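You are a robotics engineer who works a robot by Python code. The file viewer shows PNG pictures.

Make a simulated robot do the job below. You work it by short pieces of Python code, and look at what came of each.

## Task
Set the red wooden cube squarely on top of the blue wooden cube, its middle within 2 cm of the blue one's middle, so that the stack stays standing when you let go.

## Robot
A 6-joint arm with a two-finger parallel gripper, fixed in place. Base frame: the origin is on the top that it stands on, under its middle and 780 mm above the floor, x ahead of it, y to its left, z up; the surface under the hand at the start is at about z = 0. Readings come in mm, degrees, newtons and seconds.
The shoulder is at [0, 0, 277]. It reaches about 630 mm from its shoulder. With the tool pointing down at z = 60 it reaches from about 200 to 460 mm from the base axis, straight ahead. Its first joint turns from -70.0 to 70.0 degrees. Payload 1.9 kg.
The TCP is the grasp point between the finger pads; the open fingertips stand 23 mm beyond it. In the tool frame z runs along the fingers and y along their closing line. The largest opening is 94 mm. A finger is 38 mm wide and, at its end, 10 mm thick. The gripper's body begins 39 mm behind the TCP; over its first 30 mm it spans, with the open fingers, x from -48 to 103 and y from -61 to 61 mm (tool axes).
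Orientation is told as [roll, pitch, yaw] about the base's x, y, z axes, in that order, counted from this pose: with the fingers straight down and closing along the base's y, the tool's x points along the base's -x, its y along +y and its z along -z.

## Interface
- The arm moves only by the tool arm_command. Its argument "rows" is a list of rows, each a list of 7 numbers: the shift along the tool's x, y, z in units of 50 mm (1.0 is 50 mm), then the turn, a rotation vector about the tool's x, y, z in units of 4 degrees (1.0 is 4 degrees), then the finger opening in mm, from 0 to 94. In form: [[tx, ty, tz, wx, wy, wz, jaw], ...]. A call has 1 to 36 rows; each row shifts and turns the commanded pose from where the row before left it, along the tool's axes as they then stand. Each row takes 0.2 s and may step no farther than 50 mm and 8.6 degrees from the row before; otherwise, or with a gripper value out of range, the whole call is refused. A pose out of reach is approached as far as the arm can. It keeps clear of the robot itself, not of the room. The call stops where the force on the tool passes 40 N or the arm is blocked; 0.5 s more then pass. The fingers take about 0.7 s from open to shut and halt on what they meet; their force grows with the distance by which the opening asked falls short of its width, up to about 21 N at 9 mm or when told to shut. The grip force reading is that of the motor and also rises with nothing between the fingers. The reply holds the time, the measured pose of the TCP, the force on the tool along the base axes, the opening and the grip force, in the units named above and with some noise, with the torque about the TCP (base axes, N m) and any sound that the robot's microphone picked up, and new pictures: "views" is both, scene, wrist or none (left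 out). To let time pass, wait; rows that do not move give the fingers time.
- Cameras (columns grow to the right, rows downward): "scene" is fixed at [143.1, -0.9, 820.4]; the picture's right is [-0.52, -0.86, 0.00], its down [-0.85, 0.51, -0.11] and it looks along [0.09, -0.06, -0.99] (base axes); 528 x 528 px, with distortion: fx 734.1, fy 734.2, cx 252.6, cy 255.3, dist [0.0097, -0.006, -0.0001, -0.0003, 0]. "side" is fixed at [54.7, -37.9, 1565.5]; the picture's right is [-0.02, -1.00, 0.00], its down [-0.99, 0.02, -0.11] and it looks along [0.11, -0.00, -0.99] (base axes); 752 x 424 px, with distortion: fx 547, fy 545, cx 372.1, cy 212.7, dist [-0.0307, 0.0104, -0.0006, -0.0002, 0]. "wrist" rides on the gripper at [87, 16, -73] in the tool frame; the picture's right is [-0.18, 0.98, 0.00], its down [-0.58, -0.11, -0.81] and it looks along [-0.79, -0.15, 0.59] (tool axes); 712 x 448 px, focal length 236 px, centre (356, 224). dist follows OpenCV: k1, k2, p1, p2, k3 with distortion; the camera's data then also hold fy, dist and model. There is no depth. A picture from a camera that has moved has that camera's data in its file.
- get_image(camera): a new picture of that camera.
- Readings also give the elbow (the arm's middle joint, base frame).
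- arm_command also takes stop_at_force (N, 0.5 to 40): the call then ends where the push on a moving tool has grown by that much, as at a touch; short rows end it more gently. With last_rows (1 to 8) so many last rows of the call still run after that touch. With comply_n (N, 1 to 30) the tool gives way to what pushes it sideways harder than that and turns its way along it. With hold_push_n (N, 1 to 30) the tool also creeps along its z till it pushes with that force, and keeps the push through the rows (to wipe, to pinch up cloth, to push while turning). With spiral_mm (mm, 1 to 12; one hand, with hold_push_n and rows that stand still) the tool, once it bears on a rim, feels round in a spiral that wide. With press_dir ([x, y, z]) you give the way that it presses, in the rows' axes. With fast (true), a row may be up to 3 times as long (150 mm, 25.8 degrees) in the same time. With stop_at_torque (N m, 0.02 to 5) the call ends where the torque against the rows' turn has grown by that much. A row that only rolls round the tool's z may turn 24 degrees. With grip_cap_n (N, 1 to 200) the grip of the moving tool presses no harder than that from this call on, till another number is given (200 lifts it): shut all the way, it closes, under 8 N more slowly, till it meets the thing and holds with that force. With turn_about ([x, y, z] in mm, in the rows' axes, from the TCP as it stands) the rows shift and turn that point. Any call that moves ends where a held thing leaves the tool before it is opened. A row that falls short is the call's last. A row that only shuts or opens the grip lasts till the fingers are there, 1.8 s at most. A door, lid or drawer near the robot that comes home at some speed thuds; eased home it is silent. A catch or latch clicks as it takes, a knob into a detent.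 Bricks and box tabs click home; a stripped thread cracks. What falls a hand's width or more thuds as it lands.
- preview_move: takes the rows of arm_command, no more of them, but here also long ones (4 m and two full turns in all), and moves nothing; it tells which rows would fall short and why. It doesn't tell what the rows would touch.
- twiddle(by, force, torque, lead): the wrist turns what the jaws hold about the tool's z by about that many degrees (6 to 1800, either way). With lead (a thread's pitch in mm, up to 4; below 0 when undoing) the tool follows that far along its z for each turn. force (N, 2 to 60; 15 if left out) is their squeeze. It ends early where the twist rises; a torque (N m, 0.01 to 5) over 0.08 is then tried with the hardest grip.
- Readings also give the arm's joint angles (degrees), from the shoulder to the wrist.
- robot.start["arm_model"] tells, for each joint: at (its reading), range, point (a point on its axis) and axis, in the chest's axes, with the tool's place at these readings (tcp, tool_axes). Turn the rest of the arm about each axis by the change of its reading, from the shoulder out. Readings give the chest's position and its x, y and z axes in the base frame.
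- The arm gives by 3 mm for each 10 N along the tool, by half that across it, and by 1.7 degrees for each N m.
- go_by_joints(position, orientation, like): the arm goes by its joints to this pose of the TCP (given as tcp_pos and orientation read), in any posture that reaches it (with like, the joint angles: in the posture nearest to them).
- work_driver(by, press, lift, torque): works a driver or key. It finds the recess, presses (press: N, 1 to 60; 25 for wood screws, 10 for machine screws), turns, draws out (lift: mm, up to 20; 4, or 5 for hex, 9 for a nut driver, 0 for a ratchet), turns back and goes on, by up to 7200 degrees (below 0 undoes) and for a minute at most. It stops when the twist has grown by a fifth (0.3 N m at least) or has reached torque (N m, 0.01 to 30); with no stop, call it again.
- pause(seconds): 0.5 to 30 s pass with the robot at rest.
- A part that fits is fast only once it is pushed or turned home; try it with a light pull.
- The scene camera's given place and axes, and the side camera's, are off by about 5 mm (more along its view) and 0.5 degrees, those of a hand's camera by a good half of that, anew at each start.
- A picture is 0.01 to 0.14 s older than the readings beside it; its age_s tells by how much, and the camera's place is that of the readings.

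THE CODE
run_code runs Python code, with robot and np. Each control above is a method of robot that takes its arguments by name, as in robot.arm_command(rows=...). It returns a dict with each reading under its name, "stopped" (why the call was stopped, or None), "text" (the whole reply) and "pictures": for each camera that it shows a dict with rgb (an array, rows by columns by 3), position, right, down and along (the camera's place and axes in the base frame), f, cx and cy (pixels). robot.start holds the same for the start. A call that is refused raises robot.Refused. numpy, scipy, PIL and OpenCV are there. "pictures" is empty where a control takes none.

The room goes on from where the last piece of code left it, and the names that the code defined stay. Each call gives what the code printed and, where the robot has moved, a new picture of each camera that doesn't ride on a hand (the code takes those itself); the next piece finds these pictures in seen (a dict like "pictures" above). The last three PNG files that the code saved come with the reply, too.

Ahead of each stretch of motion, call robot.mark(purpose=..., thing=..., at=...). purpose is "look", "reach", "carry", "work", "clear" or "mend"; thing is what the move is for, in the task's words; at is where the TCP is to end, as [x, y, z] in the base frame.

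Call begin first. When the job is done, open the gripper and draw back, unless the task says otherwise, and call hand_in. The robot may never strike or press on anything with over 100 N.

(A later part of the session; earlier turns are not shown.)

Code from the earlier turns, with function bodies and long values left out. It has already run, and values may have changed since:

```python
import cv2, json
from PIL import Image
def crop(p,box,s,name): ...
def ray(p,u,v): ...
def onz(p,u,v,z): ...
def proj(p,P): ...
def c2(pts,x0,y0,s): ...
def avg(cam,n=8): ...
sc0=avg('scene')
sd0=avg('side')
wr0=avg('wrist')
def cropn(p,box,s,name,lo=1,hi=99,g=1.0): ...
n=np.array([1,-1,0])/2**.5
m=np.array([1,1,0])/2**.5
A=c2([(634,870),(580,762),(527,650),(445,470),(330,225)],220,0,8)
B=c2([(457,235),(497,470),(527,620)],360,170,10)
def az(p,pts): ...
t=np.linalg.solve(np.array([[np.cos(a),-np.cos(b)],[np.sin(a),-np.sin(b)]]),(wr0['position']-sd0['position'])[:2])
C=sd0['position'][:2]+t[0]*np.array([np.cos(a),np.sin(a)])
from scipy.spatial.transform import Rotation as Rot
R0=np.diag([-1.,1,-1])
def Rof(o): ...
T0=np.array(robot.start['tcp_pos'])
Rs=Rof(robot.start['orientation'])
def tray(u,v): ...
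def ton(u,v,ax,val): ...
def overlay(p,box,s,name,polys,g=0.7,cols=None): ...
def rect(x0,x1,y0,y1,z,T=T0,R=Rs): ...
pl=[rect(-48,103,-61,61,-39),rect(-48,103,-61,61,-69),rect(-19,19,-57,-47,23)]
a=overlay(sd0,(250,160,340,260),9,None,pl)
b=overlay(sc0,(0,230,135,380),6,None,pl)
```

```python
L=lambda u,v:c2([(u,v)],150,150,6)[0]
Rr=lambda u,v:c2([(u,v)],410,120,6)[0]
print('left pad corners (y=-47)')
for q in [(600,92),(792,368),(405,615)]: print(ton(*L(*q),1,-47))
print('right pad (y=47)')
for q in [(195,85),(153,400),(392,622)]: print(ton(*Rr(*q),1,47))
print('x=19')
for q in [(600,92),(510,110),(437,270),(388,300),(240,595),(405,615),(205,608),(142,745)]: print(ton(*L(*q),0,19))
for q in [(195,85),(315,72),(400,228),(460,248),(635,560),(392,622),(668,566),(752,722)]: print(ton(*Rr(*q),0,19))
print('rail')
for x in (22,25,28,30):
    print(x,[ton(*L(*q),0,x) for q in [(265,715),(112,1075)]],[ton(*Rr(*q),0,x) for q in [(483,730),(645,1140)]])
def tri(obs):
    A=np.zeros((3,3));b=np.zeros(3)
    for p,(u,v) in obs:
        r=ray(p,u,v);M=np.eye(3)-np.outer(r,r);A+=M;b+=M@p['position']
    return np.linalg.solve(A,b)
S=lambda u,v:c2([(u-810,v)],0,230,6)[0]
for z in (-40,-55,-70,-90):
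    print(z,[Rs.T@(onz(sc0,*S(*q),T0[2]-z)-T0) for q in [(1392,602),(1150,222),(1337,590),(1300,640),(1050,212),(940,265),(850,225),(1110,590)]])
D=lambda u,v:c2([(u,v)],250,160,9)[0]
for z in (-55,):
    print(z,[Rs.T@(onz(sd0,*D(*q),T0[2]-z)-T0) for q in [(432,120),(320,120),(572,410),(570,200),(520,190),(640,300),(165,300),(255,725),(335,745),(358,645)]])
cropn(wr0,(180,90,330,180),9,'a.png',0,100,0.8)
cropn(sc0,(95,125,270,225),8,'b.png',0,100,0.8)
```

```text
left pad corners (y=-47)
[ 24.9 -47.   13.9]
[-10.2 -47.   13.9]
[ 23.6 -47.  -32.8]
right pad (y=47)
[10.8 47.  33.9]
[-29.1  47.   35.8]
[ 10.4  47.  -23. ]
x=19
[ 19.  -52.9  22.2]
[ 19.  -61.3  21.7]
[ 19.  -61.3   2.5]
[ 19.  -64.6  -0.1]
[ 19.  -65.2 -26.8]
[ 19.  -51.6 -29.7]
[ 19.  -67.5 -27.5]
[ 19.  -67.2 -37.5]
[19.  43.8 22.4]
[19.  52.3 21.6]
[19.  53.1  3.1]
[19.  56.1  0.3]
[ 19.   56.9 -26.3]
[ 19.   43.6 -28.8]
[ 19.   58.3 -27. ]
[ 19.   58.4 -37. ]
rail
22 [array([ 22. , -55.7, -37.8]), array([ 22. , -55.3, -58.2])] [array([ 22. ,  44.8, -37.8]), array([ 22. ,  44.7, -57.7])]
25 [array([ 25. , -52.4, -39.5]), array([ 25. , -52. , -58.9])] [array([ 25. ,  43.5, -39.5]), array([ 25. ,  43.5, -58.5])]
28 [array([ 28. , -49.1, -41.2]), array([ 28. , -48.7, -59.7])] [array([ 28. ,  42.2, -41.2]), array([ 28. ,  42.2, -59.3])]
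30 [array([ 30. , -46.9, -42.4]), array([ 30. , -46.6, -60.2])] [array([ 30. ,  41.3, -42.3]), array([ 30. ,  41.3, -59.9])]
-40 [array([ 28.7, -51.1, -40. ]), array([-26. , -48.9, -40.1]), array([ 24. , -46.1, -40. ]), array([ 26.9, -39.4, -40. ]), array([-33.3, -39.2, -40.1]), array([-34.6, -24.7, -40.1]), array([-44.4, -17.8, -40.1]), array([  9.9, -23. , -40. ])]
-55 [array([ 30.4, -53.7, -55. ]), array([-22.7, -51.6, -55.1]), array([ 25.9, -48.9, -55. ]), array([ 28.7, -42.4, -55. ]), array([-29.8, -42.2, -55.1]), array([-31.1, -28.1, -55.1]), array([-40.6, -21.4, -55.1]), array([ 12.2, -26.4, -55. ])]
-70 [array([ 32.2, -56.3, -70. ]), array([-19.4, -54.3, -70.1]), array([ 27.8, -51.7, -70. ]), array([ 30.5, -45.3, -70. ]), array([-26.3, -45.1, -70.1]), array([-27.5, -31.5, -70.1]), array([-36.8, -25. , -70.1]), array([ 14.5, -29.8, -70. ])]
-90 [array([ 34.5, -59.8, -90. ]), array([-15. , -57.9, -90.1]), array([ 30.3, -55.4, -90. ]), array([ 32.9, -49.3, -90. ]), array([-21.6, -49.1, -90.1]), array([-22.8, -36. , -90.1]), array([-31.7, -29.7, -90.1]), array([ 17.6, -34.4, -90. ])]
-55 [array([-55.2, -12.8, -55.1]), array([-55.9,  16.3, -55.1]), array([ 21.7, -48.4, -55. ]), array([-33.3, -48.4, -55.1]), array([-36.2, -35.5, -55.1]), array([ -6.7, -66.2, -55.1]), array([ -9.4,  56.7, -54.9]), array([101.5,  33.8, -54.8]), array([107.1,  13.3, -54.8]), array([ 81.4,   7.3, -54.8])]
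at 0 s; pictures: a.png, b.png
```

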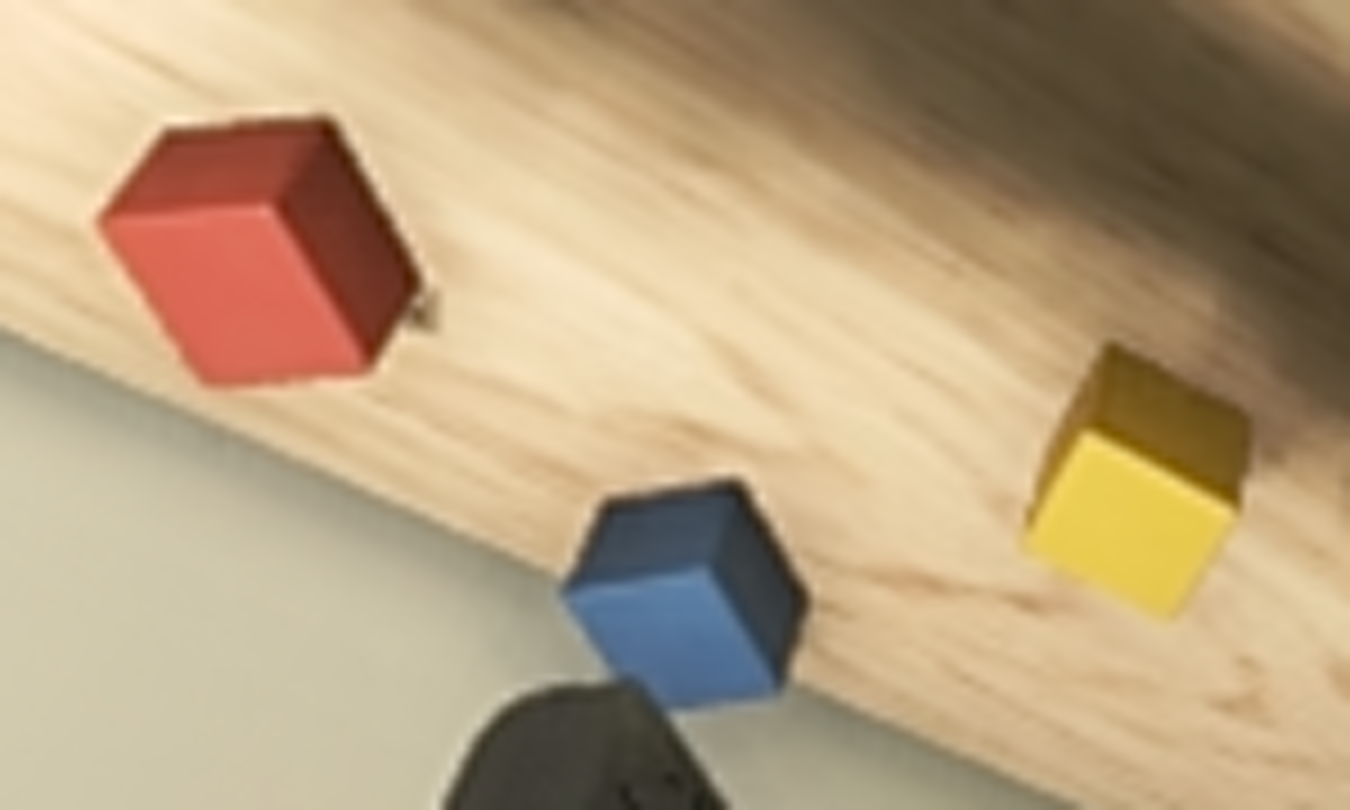

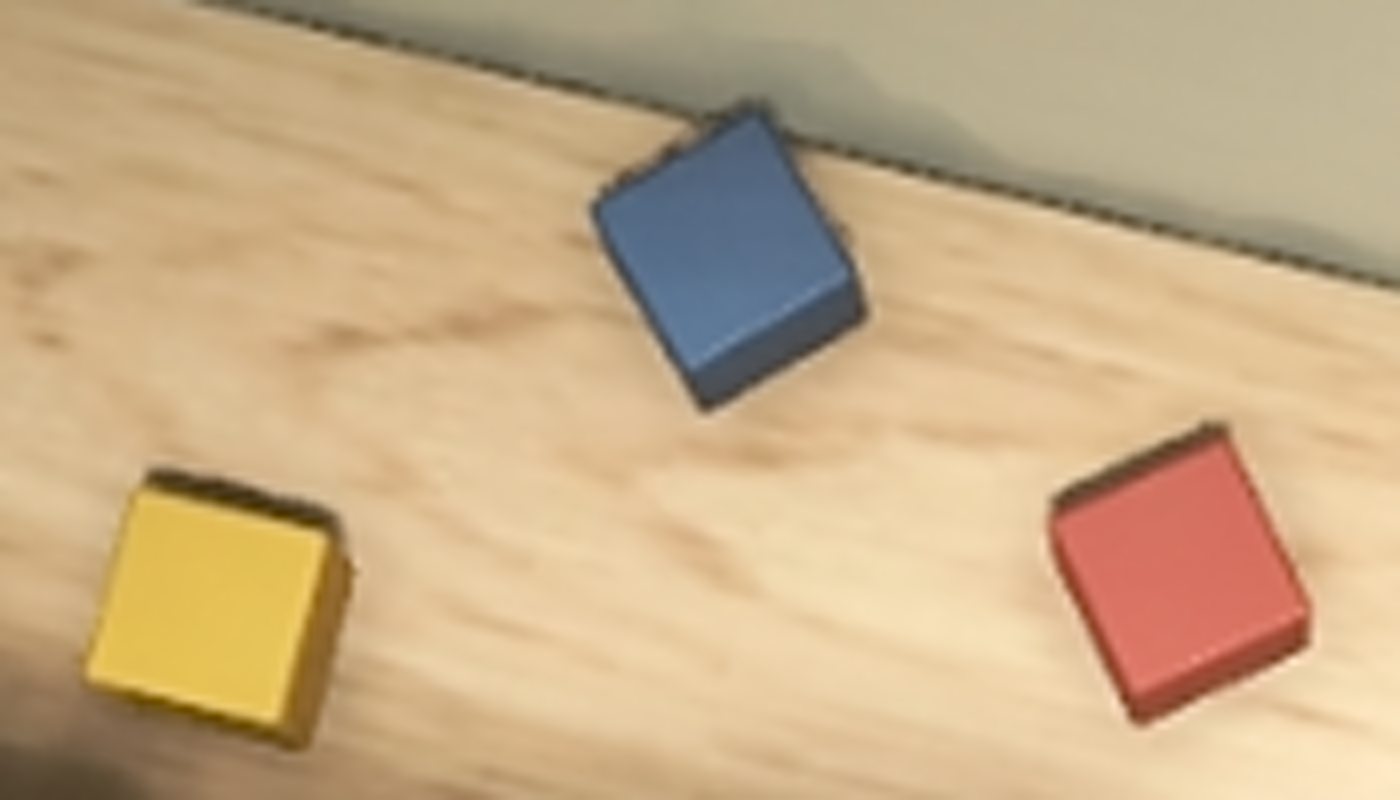

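```python
from scipy.optimize import least_squares
from scipy.ndimage import map_coordinates
def ortho(M):
    U,_,V=np.linalg.svd(M);return U@V
def adj(p,d):
    # d: shift (camera axes), turn (camera axes, deg)
    M=ortho(np.array([p['right'],p['down'],p['along']]).T)
    q=dict(p);q['position']=p['position']+M@d[:3]
    M=M@Rot.from_rotvec(np.radians(d[3:6])).as_matrix()
    q['right'],q['down'],q['along']=M.T;return q
def cc(c,s,z0,k):
    a=np.radians(c[2]);return np.array([c[0]+s/2*(k[0]*np.cos(a)-k[1]*np.sin(a)),c[1]+s/2*(k[0]*np.sin(a)+k[1]*np.cos(a)),z0+s*k[2]])
def edgepts(p,a,b,N=12,w=3,sign=None):
    a=np.array(a,float);b=np.array(b,float);d=(b-a)/np.linalg.norm(b-a);nn=np.array([-d[1],d[0]])
    ts=np.arange(-w,w+.01,.1);out=[]
    im=np.asarray(p['rgb'],float)
    for f in np.linspace(0,1,N):
        c=a+f*(b-a);pr=0
        for o in (-2,-1,0,1,2):
            q=c+o*d+ts[:,None]*nn
            pr=pr+map_coordinates(im[...,0],[q[:,1],q[:,0]],order=3,mode='nearest')
        g=np.abs(np.gradient(pr));out.append(c+ts[np.argmax(g)]*nn)
    return out
W=lambda u,v:c2([(u,v)],180,90,9)[0];Sx=lambda u,v:c2([(u,v)],95,125,8)[0]
obs=[]
for nme,lst in (('r',[((-1,-1,1),(96,219)),((-1,1,1),(272,204)),((1,1,1),(371,371)),((1,-1,1),(205,392)),((-1,-1,0),(165,130)),((-1,1,0),(329,114)),((1,1,0),(422,283))]),
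 ('b',[((-1,-1,1),(560,593)),((-1,1,1),(705,565)),((1,1,1),(782,691)),((-1,-1,0),(604,497)),((-1,1,0),(741,475)),((1,1,0),(812,600))]),
 ('y',[((-1,-1,1),(1087,429)),((-1,1,1),(1238,513)),((1,1,1),(1170,622)),((1,-1,1),(1022,541)),((-1,-1,0),(1110,339)),((-1,1,0),(1253,417))])):
    obs+=[('w0',nme,k,W(*q)) for k,q in lst]
for nme,lst in (('r',[((1,1,1),(1051,522)),((1,-1,1),(1224,438)),((-1,-1,1),(1311,609)),((-1,1,1),(1135,696)),((-1,1,0),(1139,729)),((-1,-1,0),(1311,644))]),
 ('b',[((1,1,1),(592,212)),((1,-1,1),(757,107)),((-1,-1,1),(855,269)),((-1,1,1),(690,374)),((-1,1,0),(705,414)),((-1,-1,0),(870,315))]),
 ('y',[((1,1,1),(137,488)),((1,-1,1),(329,531)),((-1,-1,1),(277,724)),((-1,1,1),(86,677)),((-1,-1,0),(306,751)),((1,-1,0),(354,566))])):
    obs+=[('sc',nme,k,Sx(*q)) for k,q in lst]
E={'sc':edgepts(sc0,(10,98.5),(160,135))+edgepts(sc0,(215,148),(520,221.5)),
   'w0':edgepts(wr0,(8,49.5),(238,152))+edgepts(wr0,(275,168.5),(368,210)),
   'sd':edgepts(sd0,(318,109.5),(360,148.5))+edgepts(sd0,(385,172),(498,278))}
fing=[((19,47,23),Rr(195,80)),((19,-47,23),L(603,88)),((-19,-47,23),L(794,362)),((-19,47,23),Rr(152,398))]
sym=[(L(405,615),Rr(392,622)),(L(265,715),Rr(483,730)),(L(112,1075),Rr(645,1140)),(L(320,856),Rr(366,908)),(L(388,300),Rr(460,248)),(L(95,943),Rr(812,962))]
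cams0={'w0':wr0,'sc':sc0,'sd':sd0}
corner={'sd':A[:3],'w0':B}
tcorn={'sd':c2([(717,813)],220,0,8)[0],'w0':c2([(168,437)],360,170,10)[0]}
sdtop={'b':(310+478/8-.5,130+283/8-.5),'r':(310+566/8-.5,130+476/8-.5),'y':(310+235/8-.5,130+310/8-.5)}
def unpack(x):
    wn=[k for k in cams0 if k[0]=='w']
    cams={'sc':adj(sc0,x[0:6]),'sd':adj(sd0,x[6:12])}
    for i,k in enumerate(wn): cams[k]=adj(cams0[k],x[12:18]+x[34+6*i:40+6*i])
    cu={'r':x[18:21],'b':x[21:24],'y':x[24:27]}
    return cams,cu,x[27],x[28],x[29],x[30],x[31],x[32],x[33]
def res(x):
    cams,cu,s,z0,ang,de,dw,mw,mt=unpack(x);r=[]
    nn=np.array([np.cos(np.radians(ang)),np.sin(np.radians(ang)),0]);mm=np.array([-nn[1],nn[0],0])
    r+=list(x[0:6]/[3.5,3.5,7,.35,.35,.35])+list(x[6:12]/[3.5,3.5,7,.35,.35,.35])+list(x[12:18]/[2.5,2.5,3,.25,.25,.25])+[z0/1.5]
    r+=list((x[34:].reshape(-1,6)/[.4,.4,.4,.08,.08,.08]).ravel())
    for c,nme,k,q in obs: r+=list((proj(cams[c],cc(cu[nme],s,z0,k))[0]-q)/.4)
    for nme,q in sdtop.items(): r+=list((proj(cams['sd'],cc(cu[nme],s,z0,(0,0,1)))[0]-q)/.4)
    def line(c,P,d,pts,sg):
        N=np.cross(P-cams[c]['position'],d);N/=np.linalg.norm(N)
        return [ray(cams[c],*q)@N*cams[c]['f']/sg for q in pts]
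    for c,pts in E.items(): r+=line(c,nn*de+[0,0,z0],mm,pts,1.0)
    for c,pts in corner.items(): r+=line(c,nn*dw+mm*mw,np.array([0,0,1.]),pts,.5)
    for c,q in tcorn.items(): r+=list((proj(cams[c],nn*de+mm*mt+[0,0,z0])[0]-q)/.6)
    for P,q in fing: r+=list((proj(cams['w0'],T0+Rs@P)[0]-q)/1.5)
    for a,b in sym:
        o=Rs.T@(cams['w0']['position']-T0);ra=Rs.T@ray(cams['w0'],*a);rb=Rs.T@ray(cams['w0'],*b)
        F=np.array([1,-1,1]);N=np.cross(ra*F,rb);r.append((o*F-o)@N/np.linalg.norm(N)/.4)
    return np.array(r)
x0=np.r_[np.zeros(18),279,-70,-4.5,351,-39,1,343,48,-45,26.5,0,-45,298,305,590,485,np.zeros(6)]
def solve(x0):
    so=least_squares(res,x0,loss='soft_l1');x=so.x;cov=np.linalg.inv(so.jac.T@so.jac);sg=np.sqrt(np.diag(cov))
    with np.printoptions(precision=2):
        print('cost',so.cost,len(so.fun));print('sc',x[:6],'sd',x[6:12],'wr',x[12:18])
        print('red',x[18:21],sg[18:21]);print('blue',x[21:24],sg[21:24]);print('yel',x[24:27]);print('s z0 ang de dw mw mt',x[27:34],sg[27:34])
        print('gap',x[31]-x[30],np.sqrt(cov[30,30]+cov[31,31]-2*cov[30,31]))
        a=np.radians(x[29]);print('blue to wall',x[31]-x[21]*np.cos(a)-x[22]*np.sin(a))
    return x
X=solve(x0)
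```

```text
cost 21.675591865321643 201
sc [-2.79 -1.11  6.59 -0.11 -0.16 -0.2 ] sd [ 0.18  0.33  1.43 -0.22 -0.04  0.13] wr [ 3.64 -1.01  1.51 -0.1   0.12  0.2 ]
red [281.03 -64.88  -5.09] [1.42 1.5  0.53]
blue [351.97 -34.35   0.55] [1.6  1.43 0.62]
yel [344.66  51.55 -44.71]
s z0 ang de dw mw mt [ 26.59  -0.72 -44.81 295.09 298.11 595.95 485.36] [0.19 1.57 0.2  1.86 4.47 6.86 2.62]
gap 3.0171638995536796 3.7444264029121963
blue to wall 24.21041174082926
at 0 s; pictures: none, as the robot has not moved
```

```python
am=robot.start['arm_model']
def fk(q):
    R=np.eye(3);t=np.zeros(3);pts=[]
    for i in range(7):
        ax=np.array(am['axis'][i]);p=np.array(am['point'][i]);pts.append(R@p+t)
        if not ax.any(): continue
        Ri=Rot.from_rotvec(ax/np.linalg.norm(ax)*np.radians(q[i]-am['at'][i])).as_matrix()
        t=t+R@(p-Ri@p);R=R@Ri
    c=np.array([0,0,277.])
    return R@np.array(am['tcp'])+t+c,R@np.array(am['tool_axes']).T,np.array(pts)+c
def ik(T,R,q0=None):
    q0=np.array(am['at']) if q0 is None else q0
    f=lambda q:np.r_[fk(q)[0]-T,200*Rot.from_matrix(fk(q)[1].T@R).as_rotvec(),q[2]]
    return least_squares(f,q0).x
def box(x0,x1,y0,y1,z0,z1): return np.array([[x,y,z] for x in(x0,x1) for y in(y0,y1) for z in(z0,z1)],float)
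def hand(w):
    h=w/2;a=np.linspace(0,6.28,24)
    return {'tip':box(-19,19,-h-10,h+10,0,23),'fing':box(-20,20,-h-16,h+16,-58,1),'rail':box(-27,27,-49,49,-60,-39),'body':box(-29,29,-48,48,-110,-59),'back':box(-49,-25,-20,20,-100,-39),'cam':box(74,104,2,34,-92,-55),
            'wrist':np.array([[45*np.cos(t),45*np.sin(t),z] for t in a for z in(-110,-210)])}
def clear(T,R,w):
    a=np.radians(X[29]);nn=np.array([np.cos(a),np.sin(a),0])
    return {k:(round(float(X[30]-((T+P@R.T)@nn).max()),1),round(float((T+P@R.T)[:,2].min()),1)) for k,P in hand(w).items()}
def grasp(c,yaw,th,fore=7,zlow=3.5):
    R=Rof([0,-th,yaw]);t=np.radians(th);d=np.array([np.cos(np.radians(yaw)),np.sin(np.radians(yaw)),0])
    T=np.array([c[0],c[1],zlow+19*np.sin(t)+23*np.cos(t)])+d*(fore-19*np.cos(t)-23*np.sin(t))
    return T,R
def row(Ta,Ra,Tb,Rb,w): return list(Ra.T@(Tb-Ta)/50)+list(np.degrees(Rot.from_matrix(Ra.T@Rb).as_rotvec())/4)+[w]
for dy in (0,-90):
  for th in (28,30,32):
    Tg,Rg=grasp(X[18:20],X[20]+dy,th);Tp,Rp=grasp(X[21:23]+[-2,2],X[23]+dy,th,zlow=3.5+26.6)
    print(dy,th,Tg,ik(Tg,Rg),clear(Tg,Rg,48));print('   ',Tp,ik(Tp,Rp),clear(Tp,Rp,32))
    print(robot.preview_move(rows=[row(T0,Rs,Tg,Rg,48),row(Tg,Rg,Tg+[0,0,45],Rg,48),row(Tg+[0,0,45],Rg,Tp,Rp,48)])['text'])
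```

```text
0 28 [260.5 -63.1  32.7] [ 17.1  61.5  -0.  138.7   7.3 -56.    9.3] {'tip': (22.9, 3.5), 'fing': (26.3, 22.5), 'rail': (30.3, 54.5), 'body': (36.8, 71.2), 'back': (33.9, 78.9), 'cam': (137.2, 32.5), 'wrist': (63.7, 108.7)}
    [329.4 -32.5  59.3] [  7.6  54.1  -0.  124.2  -0.8 -30.5   8.3] {'tip': (0.6, 30.1), 'fing': (3.0, 49.1), 'rail': (-0.3, 81.1), 'body': (5.8, 97.8), 'back': (6.7, 105.5), 'cam': (103.9, 59.1), 'wrist': (32.5, 135.3)}
would fall short: row 1, 2, 3 (row 1: the arm can't take that pose from this posture; short by 157.0 mm and 15.0 degrees; another posture of the arm reaches the last pose)
0 30 [260.2 -63.   32.9] [ 17.4  62.6  -0.  139.8   8.6 -60.8  10.5] {'tip': (22.9, 3.5), 'fing': (26.9, 22.1), 'rail': (31.8, 53.2), 'body': (38.8, 69.5), 'back': (35.7, 79.2), 'cam': (137.8, 28.5), 'wrist': (67.0, 105.7)}
    [329.  -32.6  59.5] [  7.7  54.5  -0.  125.6   0.7 -35.    8.9] {'tip': (0.6, 30.1), 'fing': (3.5, 48.7), 'rail': (1.1, 79.8), 'body': (7.7, 96.1), 'back': (8.4, 105.8), 'cam': (104.5, 55.1), 'wrist': (35.4, 132.3)}
would fall short: row 1, 2, 3 (row 1: the arm can't take that pose from this posture; short by 159.0 mm and 16.0 degrees; another posture of the arm reaches the last pose)
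0 32 [259.8 -63.   33.1] [ 17.8  63.8   0.  140.7   9.8 -65.7  11.6] {'tip': (22.9, 3.5), 'fing': (27.4, 21.6), 'rail': (33.4, 51.8), 'body': (40.8, 67.7), 'back': (37.5, 79.4), 'cam': (138.4, 24.6), 'wrist': (70.3, 102.5)}
    [328.7 -32.6  59.7] [  7.9  55.1  -0.  126.9   2.1 -39.4   9.6] {'tip': (0.6, 30.1), 'fing': (3.9, 48.2), 'rail': (2.5, 78.4), 'body': (9.5, 94.3), 'back': (10.1, 106.0), 'cam': (105.0, 51.2), 'wrist': (38.3, 129.1)}
would fall short: row 1, 2, 3 (row 1: the arm can't take that pose from this posture; short by 166.0 mm and 18.0 degrees; another posture of the arm reaches the last pose)
-90 28 [282.9 -44.4  32.7] [ -6.6  61.9   0.  109.9 -73.4  35.6 154.9] {'tip': (19.4, 3.5), 'fing': (20.8, 22.5), 'rail': (21.9, 54.5), 'body': (27.6, 71.2), 'back': (31.8, 78.9), 'cam': (95.3, 32.5), 'wrist': (53.2, 108.7)}
    [349.8 -11.8  59.3] [-10.8  62.4  -0.   89.9 -56.5  48.9 124.1] {'tip': (0.8, 30.1), 'fing': (3.3, 49.1), 'rail': (0.3, 81.1), 'body': (6.4, 97.8), 'back': (6.9, 105.5), 'cam': (79.6, 59.1), 'wrist': (33.3, 135.3)}
every row is in reach
-90 30 [282.9 -44.   32.9] [ -7.7  62.5   0.  109.2 -74.2  38.  155.2] {'tip': (19.4, 3.5), 'fing': (21.2, 22.1), 'rail': (23.2, 53.2), 'body': (29.3, 69.5), 'back': (33.4, 79.2), 'cam': (95.8, 28.5), 'wrist': (55.9, 105.7)}
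    [349.8 -11.4  59.5] [-11.7  63.   -0.   89.3 -58.6  51.  125.3] {'tip': (0.8, 30.1), 'fing': (3.8, 48.7), 'rail': (1.7, 79.8), 'body': (8.3, 96.1), 'back': (8.6, 105.8), 'cam': (80.2, 55.1), 'wrist': (36.3, 132.3)}
every row is in reach
-90 32 [282.9 -43.7  33.1] [ -8.7  63.2   0.  108.5 -74.8  40.4 155.4] {'tip': (19.4, 3.5), 'fing': (21.7, 21.6), 'rail': (24.5, 51.8), 'body': (31.0, 67.7), 'back': (34.9, 79.4), 'cam': (96.2, 24.6), 'wrist': (58.5, 102.5)}
    [349.8 -11.1  59.7] [-12.5  63.7  -0.   88.6 -60.6  53.1 126.4] {'tip': (0.8, 30.1), 'fing': (4.3, 48.2), 'rail': (3.2, 78.4), 'body': (10.2, 94.3), 'back': (10.3, 106.0), 'cam': (80.7, 51.2), 'wrist': (39.2, 129.1)}
every row is in reach
at 0 s; pictures: scene, side
```

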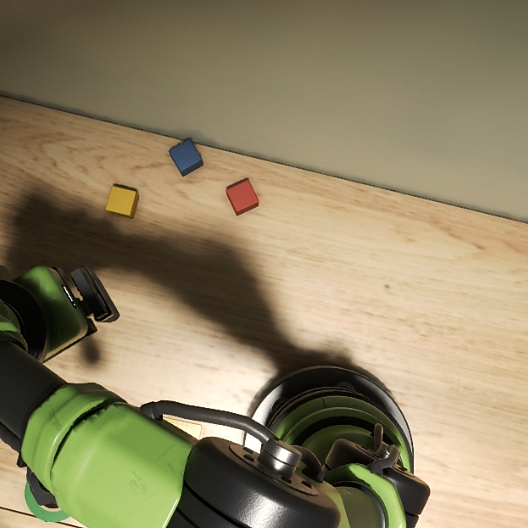

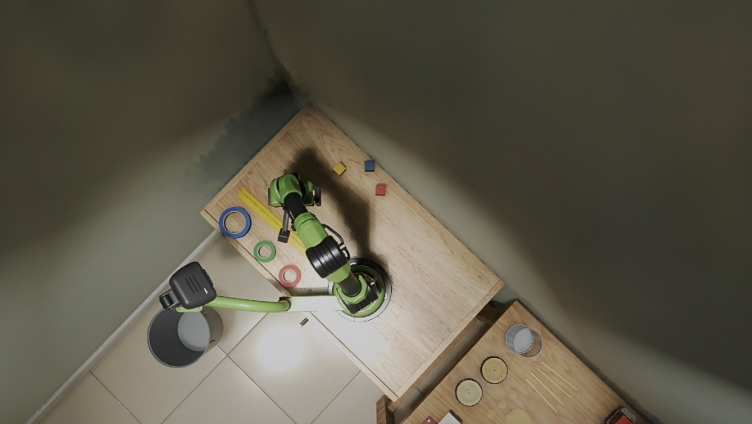

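```python
from scipy.spatial.transform import Slerp
TH=34
Tg,Rg=grasp(X[18:20],X[20]-90,TH)
Tpre=Tg-55*Rg[:,2]
def ease(N):
    t=np.arange(1,N+1)/N;return (1-np.cos(np.pi*t))/2
def bez(P,s):
    P=[np.array(p,float) for p in P]
    while len(P)>1: P=[a+(b-a)*s for a,b in zip(P,P[1:])]
    return P[0]
def path(P,Ra,Rb,wa,wb,N):
    sl=Slerp([0,1],Rot.from_matrix([Ra,Rb]))
    return [(bez(P,s),sl(min(s,1)).as_matrix(),wa+(wb-wa)*s) for s in ease(N)]
def rows_of(T,R,ps):
    out=[]
    for T2,R2,w in ps: out.append([float(v) for v in row(T,R,T2,R2,w)]);T,R=T2,R2
    return out
ps=path([T0,Tpre-80*Rg[:,2],Tpre],Rs,Rg,94,48,19)
rows=rows_of(T0,Rs,ps)
print(max(np.linalg.norm(r[3:6])*4 for r in rows),max(np.linalg.norm(r[:3])*50 for r in rows))
q=None;qs=[]
for T,R,w in ps: q=ik(T,R,q);qs.append(q)
print(np.array(qs)[::2]); mc=min(v[0] for T,R,w in ps for v in clear(T,R,w).values());print(mc)
pv=robot.preview_move(rows=rows)['text'];print(pv)
if 'every row' in pv and mc>15 and np.abs(np.array(qs)[:,6]).max()<168:
    robot.mark(purpose='reach',thing='red wooden cube',at=[float(v) for v in Tpre])
    r=robot.arm_command(rows=rows,views='wrist');print(r['text']);print(Tpre)
    Tc,Rc=Tpre,Rg
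    wr1=avg('wrist');cropn(wr1,(0,0,712,448),2,'a.png',0,100,0.8)
```

```text
8.236543720498812 20.869307857930433
[[-31.5  16.5   0.  110.1 -17.   62.5  15.3]
 [-30.   17.4  -0.  112.3 -18.4  58.4  21.7]
 [-27.4  19.9  -0.  115.7 -22.1  51.3  34.9]
 [-24.4  24.3  -0.  118.6 -29.8  43.8  55.3]
 [-21.6  30.8  -0.  119.7 -41.8  39.2  81.2]
 [-19.4  38.1  -0.  118.5 -53.7  39.2 106.2]
 [-17.6  45.1   0.  115.6 -60.9  42.2 124.5]
 [-16.3  50.5  -0.  112.2 -63.6  45.6 136. ]
 [-15.5  53.8   0.  109.8 -64.2  48.1 142.3]
 [-15.3  55.   -0.  108.8 -64.3  49.  144.2]]
39.0
every row is in reach
t: 4.3
tcp_pos: [286.1, -12.7, 79.0]
orientation: [0.0, -34.0, -95.1]
force: [-0.7, 0.6, 0.9]
wrist_torque: [-0.02, 0.0, -0.01]
grip_width: 48.1
grip_force: 0.0
joint angles: [-15.2, 54.8, 0.0, 109.2, -64.6, 48.8, 144.5]
elbow: [216.4, 61.8, 405.9]
joints allow a turn about the tool's z of: [20.0, -310.0]
chest position: [1.2, -0.2, 277.9]
chest axes: [[1.0, 0.0, 0.0], [0.0, 1.0, 0.0], [0.0, 0.0, 1.0]]
[285.7 -12.7  78.8]
at 4 s; pictures: scene, side, a.png
```

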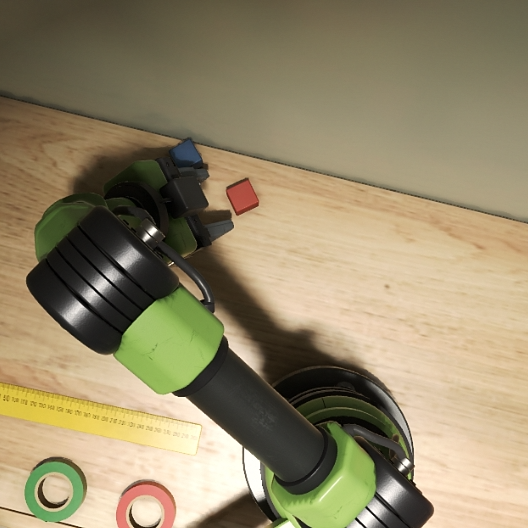

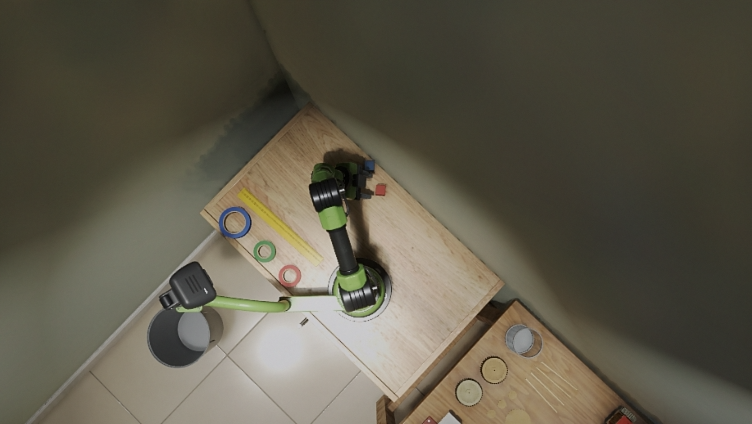

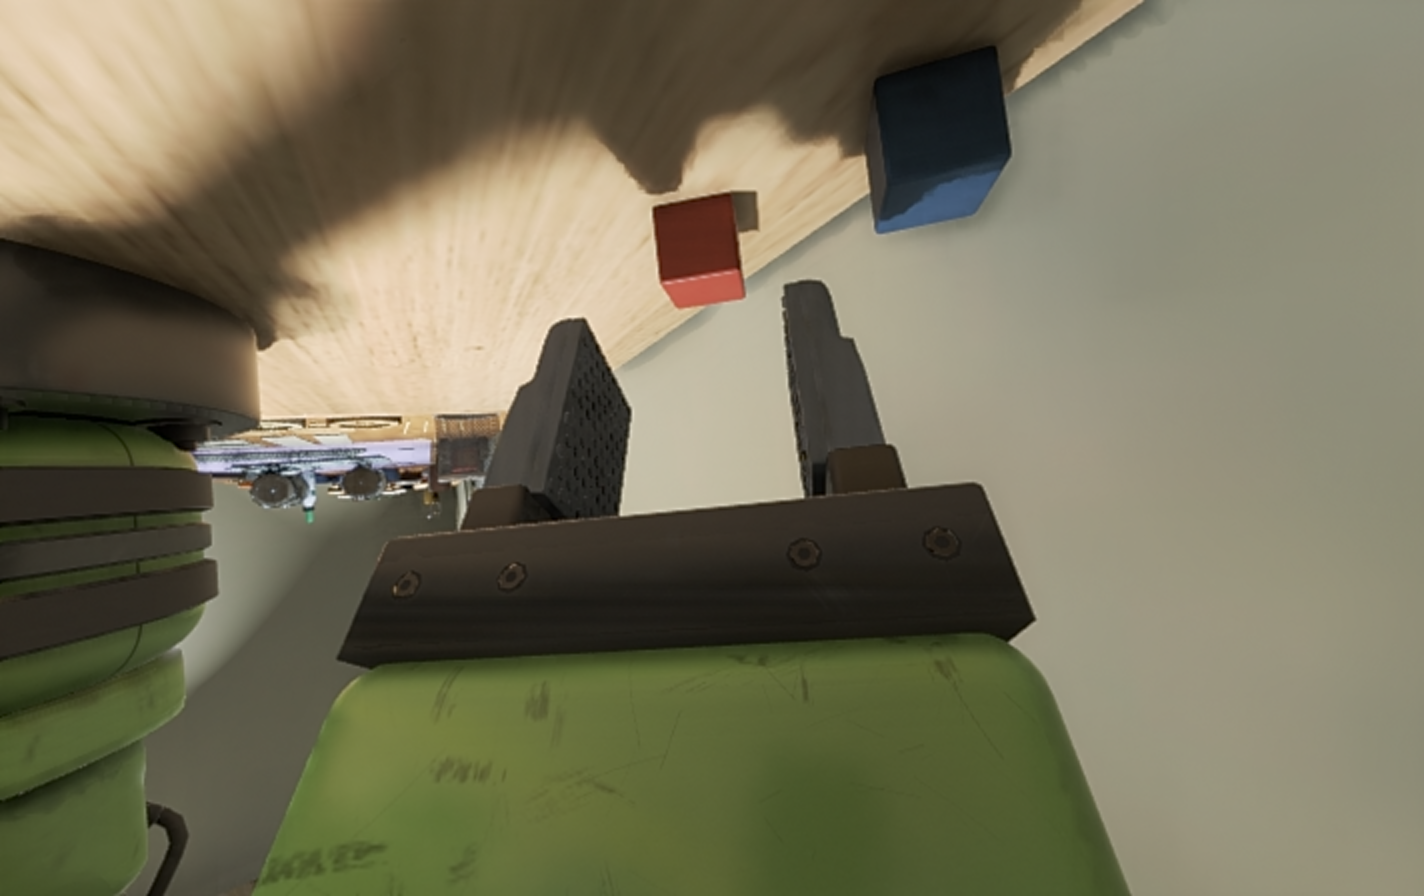

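```python
sc1=avg('scene');T1=np.array(r['tcp_pos']);R1=Rof(r['orientation'])
cams,cu,s,z0,ang,de,dw,mw,mt=unpack(X)
def cubepolys(c,s,z0):
    return [np.array([cc(c,s,z0,k) for k in [(-1,-1,0),(-1,1,0),(1,1,0),(1,-1,0),(-1,-1,0),(-1,-1,1),(-1,1,1),(-1,1,0),(-1,1,1),(1,1,1),(1,1,0),(1,1,1),(1,-1,1),(1,-1,0),(1,-1,1),(-1,-1,1)]])]
def boxpoly(b,T,R):
    x0,x1,y0,y1,z0,z1=b
    K=[(0,0,0),(0,1,0),(1,1,0),(1,0,0),(0,0,0),(0,0,1),(0,1,1),(0,1,0),(0,1,1),(1,1,1),(1,1,0),(1,1,1),(1,0,1),(1,0,0),(1,0,1),(0,0,1)]
    return T+np.array([[(x0,x1)[i],(y0,y1)[j],(z0,z1)[k]] for i,j,k in K])@R.T
w1=adj(wr1,X[12:18])
overlay(w1,(310,10,530,170),6,'a.png',cubepolys(cu['r'],s,z0)+cubepolys(cu['b'],s,z0),g=0.5)
overlay(w1,(310,10,530,170),6,'b.png',[],g=0.5)
bx=[boxpoly(b,T1,R1) for b in [(-19,19,-34,-24,0,23),(-19,19,24,34,0,23),(-27,27,-49,49,-60,-39),(-49,-25,-20,20,-100,-39)]]
Image.fromarray(np.hstack([overlay(cams['sc'],(110,130,270,280),5,None,bx,g=0.5),overlay(cams['sc']|{'rgb':sc1['rgb']},(110,130,270,280),5,None,[],g=0.5)]))
s1=cams['sc']|{'rgb':sc1['rgb']}
Image.fromarray(np.hstack([overlay(s1,(110,130,270,280),5,None,bx,g=0.5),overlay(s1,(110,130,270,280),5,None,[],g=0.5)])).save('c.png')
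```

```text
at 4 s; pictures: a.png, b.png, c.png
```

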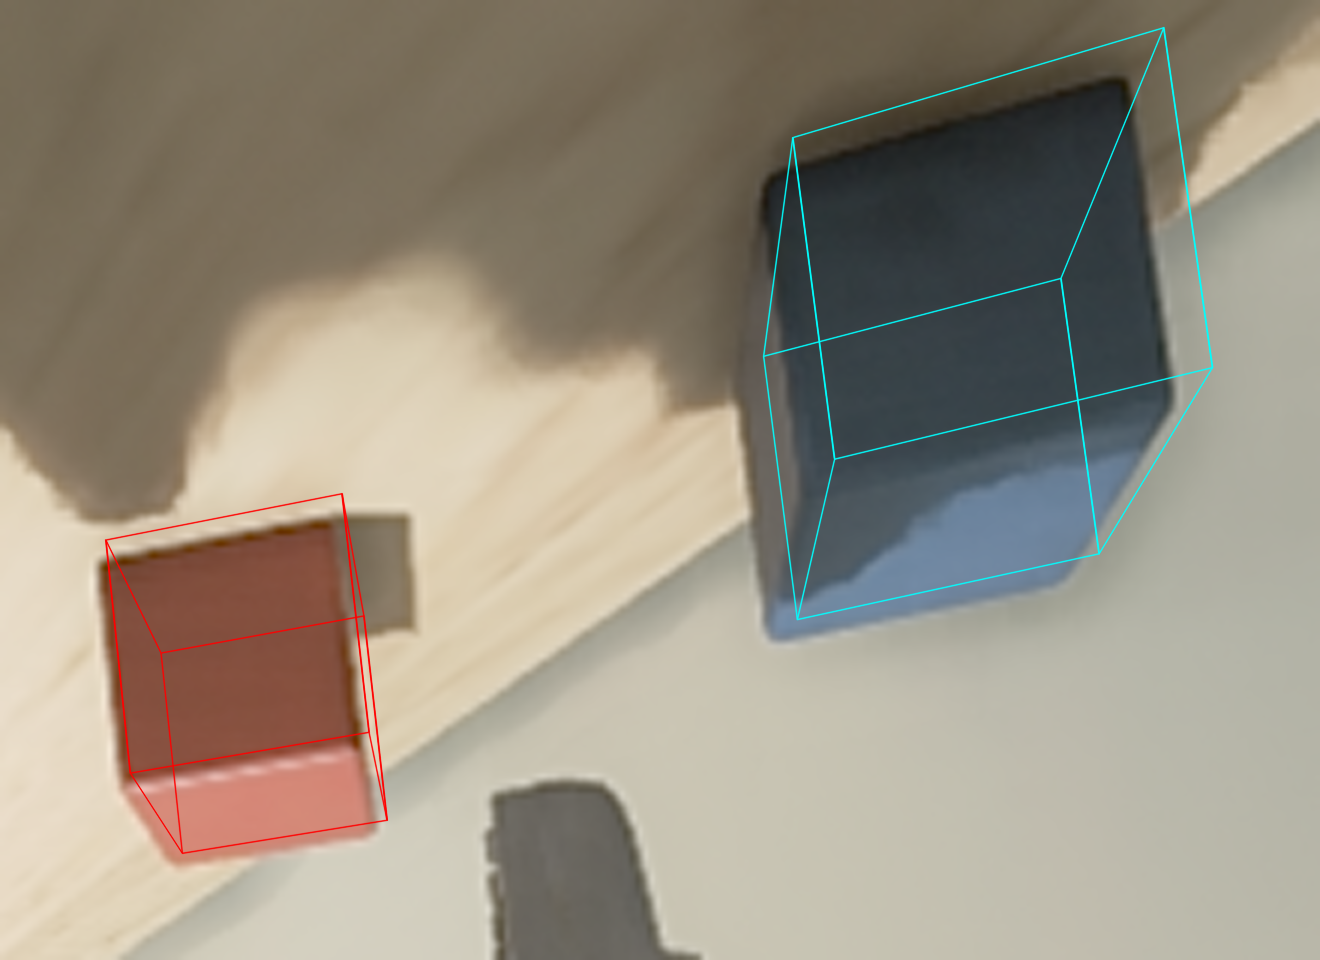

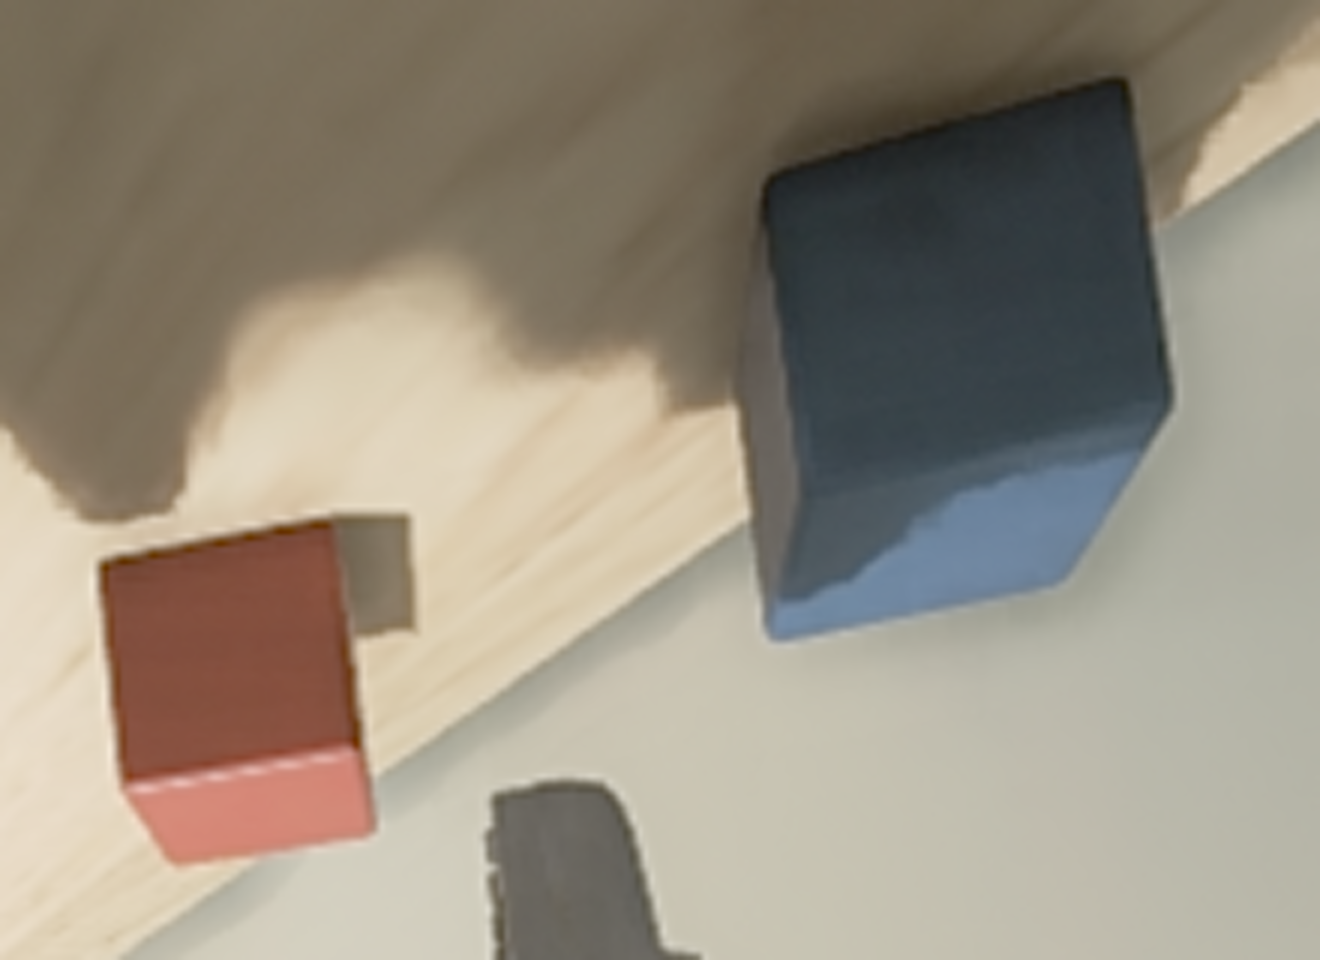

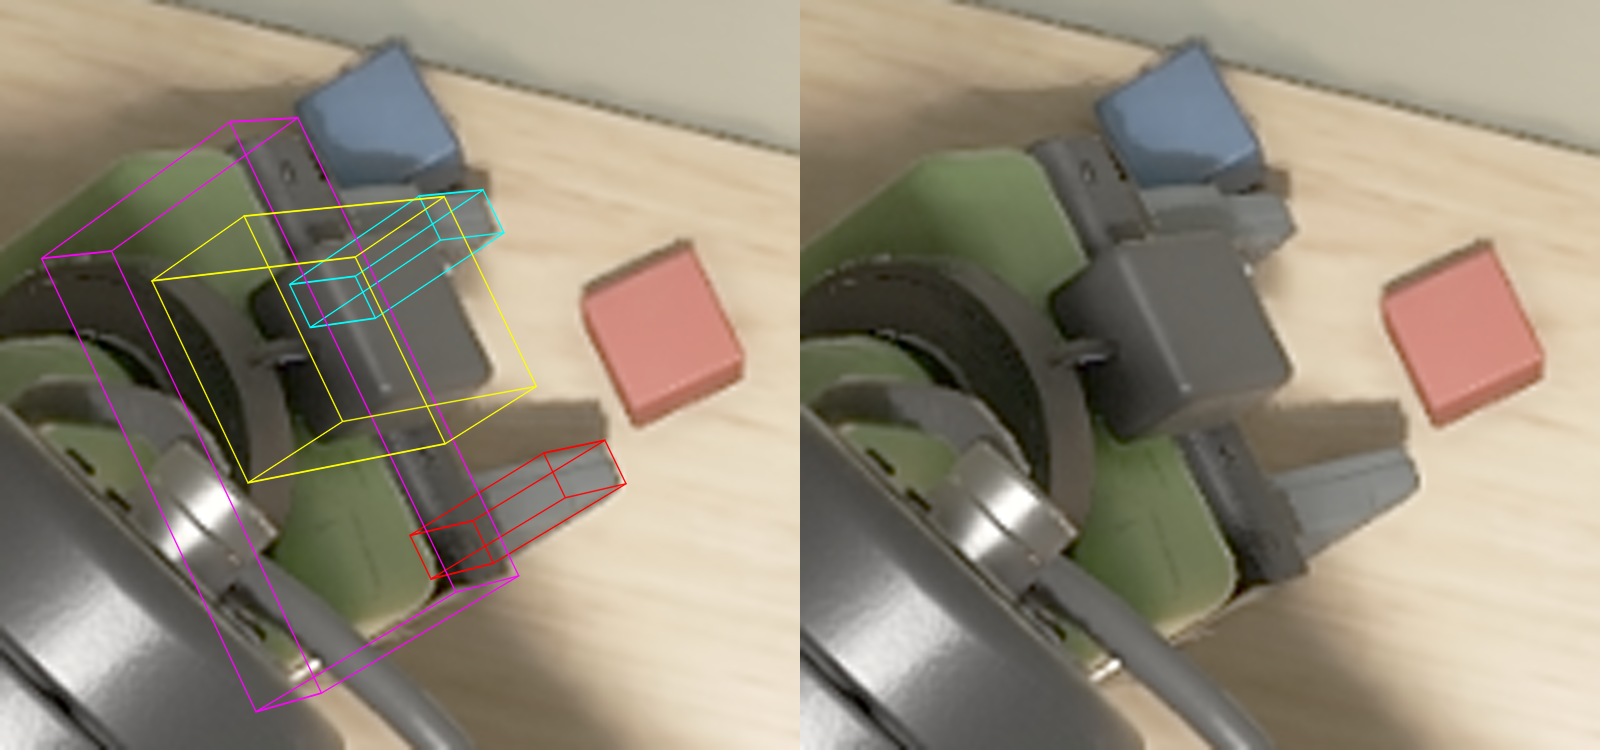

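```python
V=lambda u,v:c2([(u,v)],310,10,6)[0]
for nme,lst in (('r',[((-1,1,0),(98,561)),((1,1,0),(333,516)),((1,1,1),(361,745)),((-1,1,1),(123,789)),((-1,-1,1),(173,868)),((1,-1,1),(378,833))]),
 ('b',[((-1,1,0),(761,176)),((1,1,0),(1127,71)),((1,1,1),(1176,406)),((-1,1,1),(803,497)),((-1,-1,1),(768,644)),((1,-1,1),(1066,583))])):
    obs+=[('w1',nme,k,V(*q)) for k,q in lst]
cams0['w1']=wr1
E['w1']=edgepts(wr1,(378,136),(428,101),6)+edgepts(wr1,(515,41),(565,5),6)+edgepts(wr1,(314,180),(345,158),4)
res0=res
SS=lambda u,v:c2([(u-800,v)],110,130,5)[0]
def res(x):
    c=adj(sc0,x[:6])
    e=[(proj(c,T1+R1@P)[0]-SS(*q))/1.0 for P,q in [((-19,-24,23),(1406,446)),((-19,24,23),(1299,233))]]
    return np.r_[res0(x),np.ravel(e)]
X=solve(np.r_[X,np.zeros(6)])
cams,cu,s,z0,ang,de,dw,mw,mt=unpack(X)
overlay(cams['w1'],(310,10,530,170),6,'a.png',cubepolys(cu['r'],s,z0)+cubepolys(cu['b'],s,z0)+bx[:2],g=0.5)
print(R1.T@(wr1['position']-T1),R1.T@(cams['w1']['position']-T1))
```

```text
cost 36.39917786140596 251
sc [-3.   -3.23  4.26 -0.31 -0.08 -0.09] sd [ 0.3   0.46  0.67 -0.24 -0.03  0.22] wr [ 3.82 -0.83 -0.79 -0.21  0.08  0.24]
red [280.06 -65.46  -5.42] [0.57 0.7  0.43]
blue [350.89 -35.01   0.21] [0.67 0.73 0.36]
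yel [343.82  51.07 -44.81]
s z0 ang de dw mw mt [ 26.83   0.38 -44.91 294.26 297.67 596.31 485.07] [0.14 0.82 0.18 0.93 3.72 5.77 1.96]
gap 3.4115885907755796 3.589576091572463
blue to wall 24.443806459773565
[ 86.6  15.1 -74.1] [ 87.1  19.3 -74. ]
at 4 s; pictures: a.png
```

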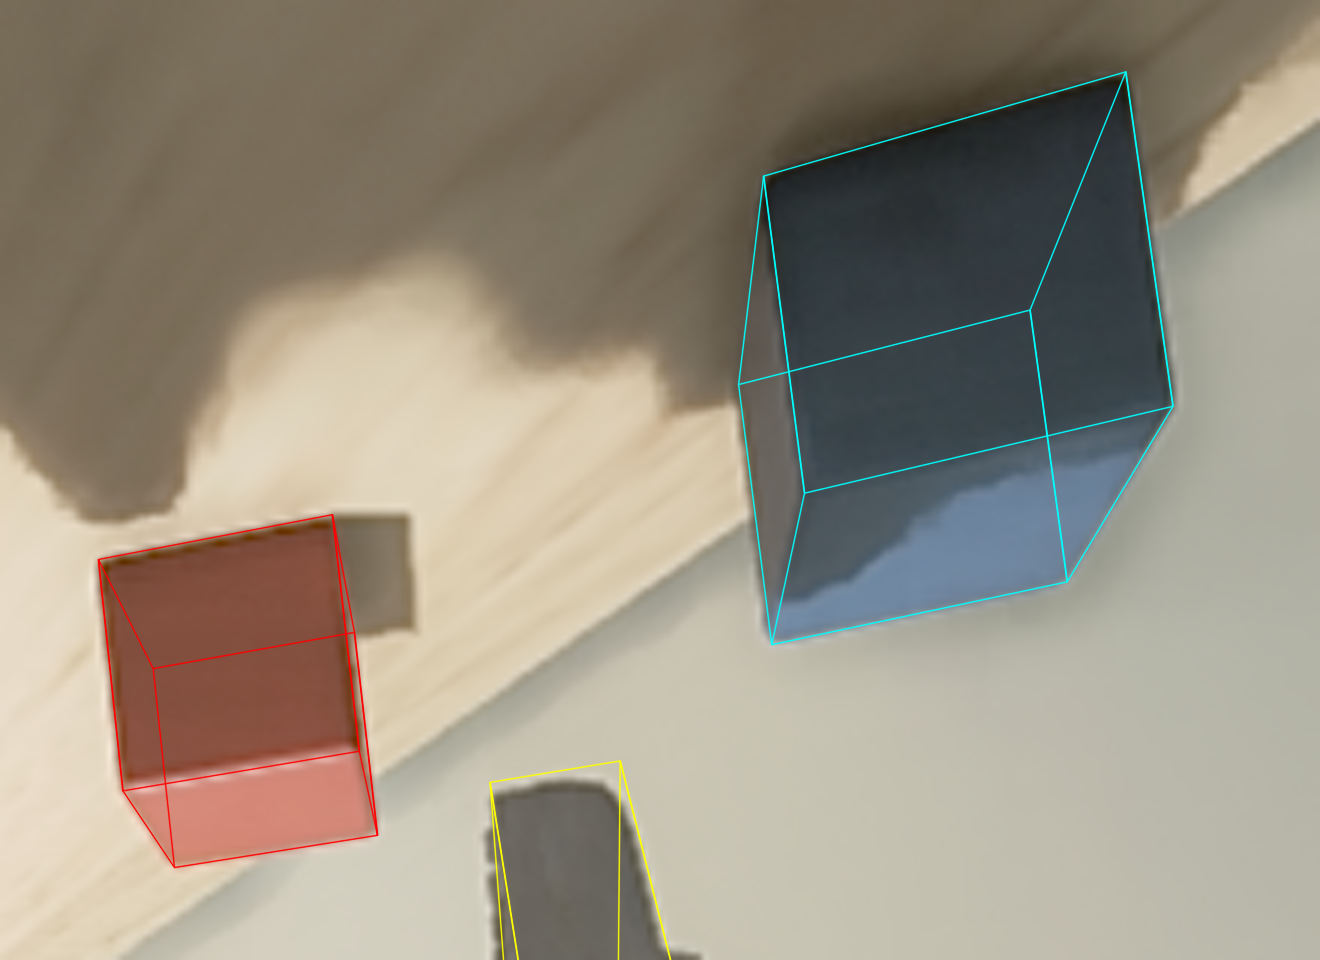

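```python
Tg,Rg=grasp(X[18:20],X[20]-90,TH,fore=7,zlow=3.4)
print(Tg,clear(Tg,Rg,44))
ps=path([Tc,Tg],Rc,Rg,48,44,7)
robot.mark(purpose='reach',thing='red wooden cube',at=[float(v) for v in Tg])
r=robot.arm_command(rows=rows_of(Tc,Rc,ps)+[[0,0,0,0,0,0,0]],grip_cap_n=15,views='wrist');print(r['text'])
Tc,Rc=Tg,Rg
T2=np.array(r['tcp_pos']);R2=Rof(r['orientation'])
wr2=avg('wrist');w2=adj(wr2,X[12:18]);sc2=avg('scene');s2=adj(sc2,X[:6])
overlay(w2,(0,0,712,448),2,'a.png',cubepolys(cu['r'],s,z0)+cubepolys(cu['b'],s,z0),g=0.6)
overlay(s2,(110,120,290,280),6,'b.png',cubepolys(cu['r'],s,z0)+cubepolys(cu['b'],s,z0),g=0.6)
```

```text
[282.1 -43.9  33.1] {'tip': (20.6, 3.4), 'fing': (23.2, 21.1), 'rail': (25.3, 50.3), 'body': (32.1, 65.8), 'back': (36.0, 79.4), 'cam': (95.8, 20.5), 'wrist': (60.5, 99.1)}
t: 7.2
tcp_pos: [280.8, -44.7, 33.7]
orientation: [0.1, -33.9, -95.5]
force: [0.0, 0.0, -0.9]
wrist_torque: [-0.01, 0.04, -0.01]
grip_width: 27.6
grip_force: 13.5
joint angles: [-9.3, 63.8, 0.0, 108.1, -75.6, 42.7, 155.9]
elbow: [237.9, 40.6, 366.9]
joints allow a turn about the tool's z of: [10.0, -320.0]
chest position: [1.2, -0.2, 277.9]
chest axes: [[1.0, 0.0, 0.0], [0.0, 1.0, 0.0], [0.0, 0.0, 1.0]]
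at 7 s; pictures: scene, side, a.png, b.png
```

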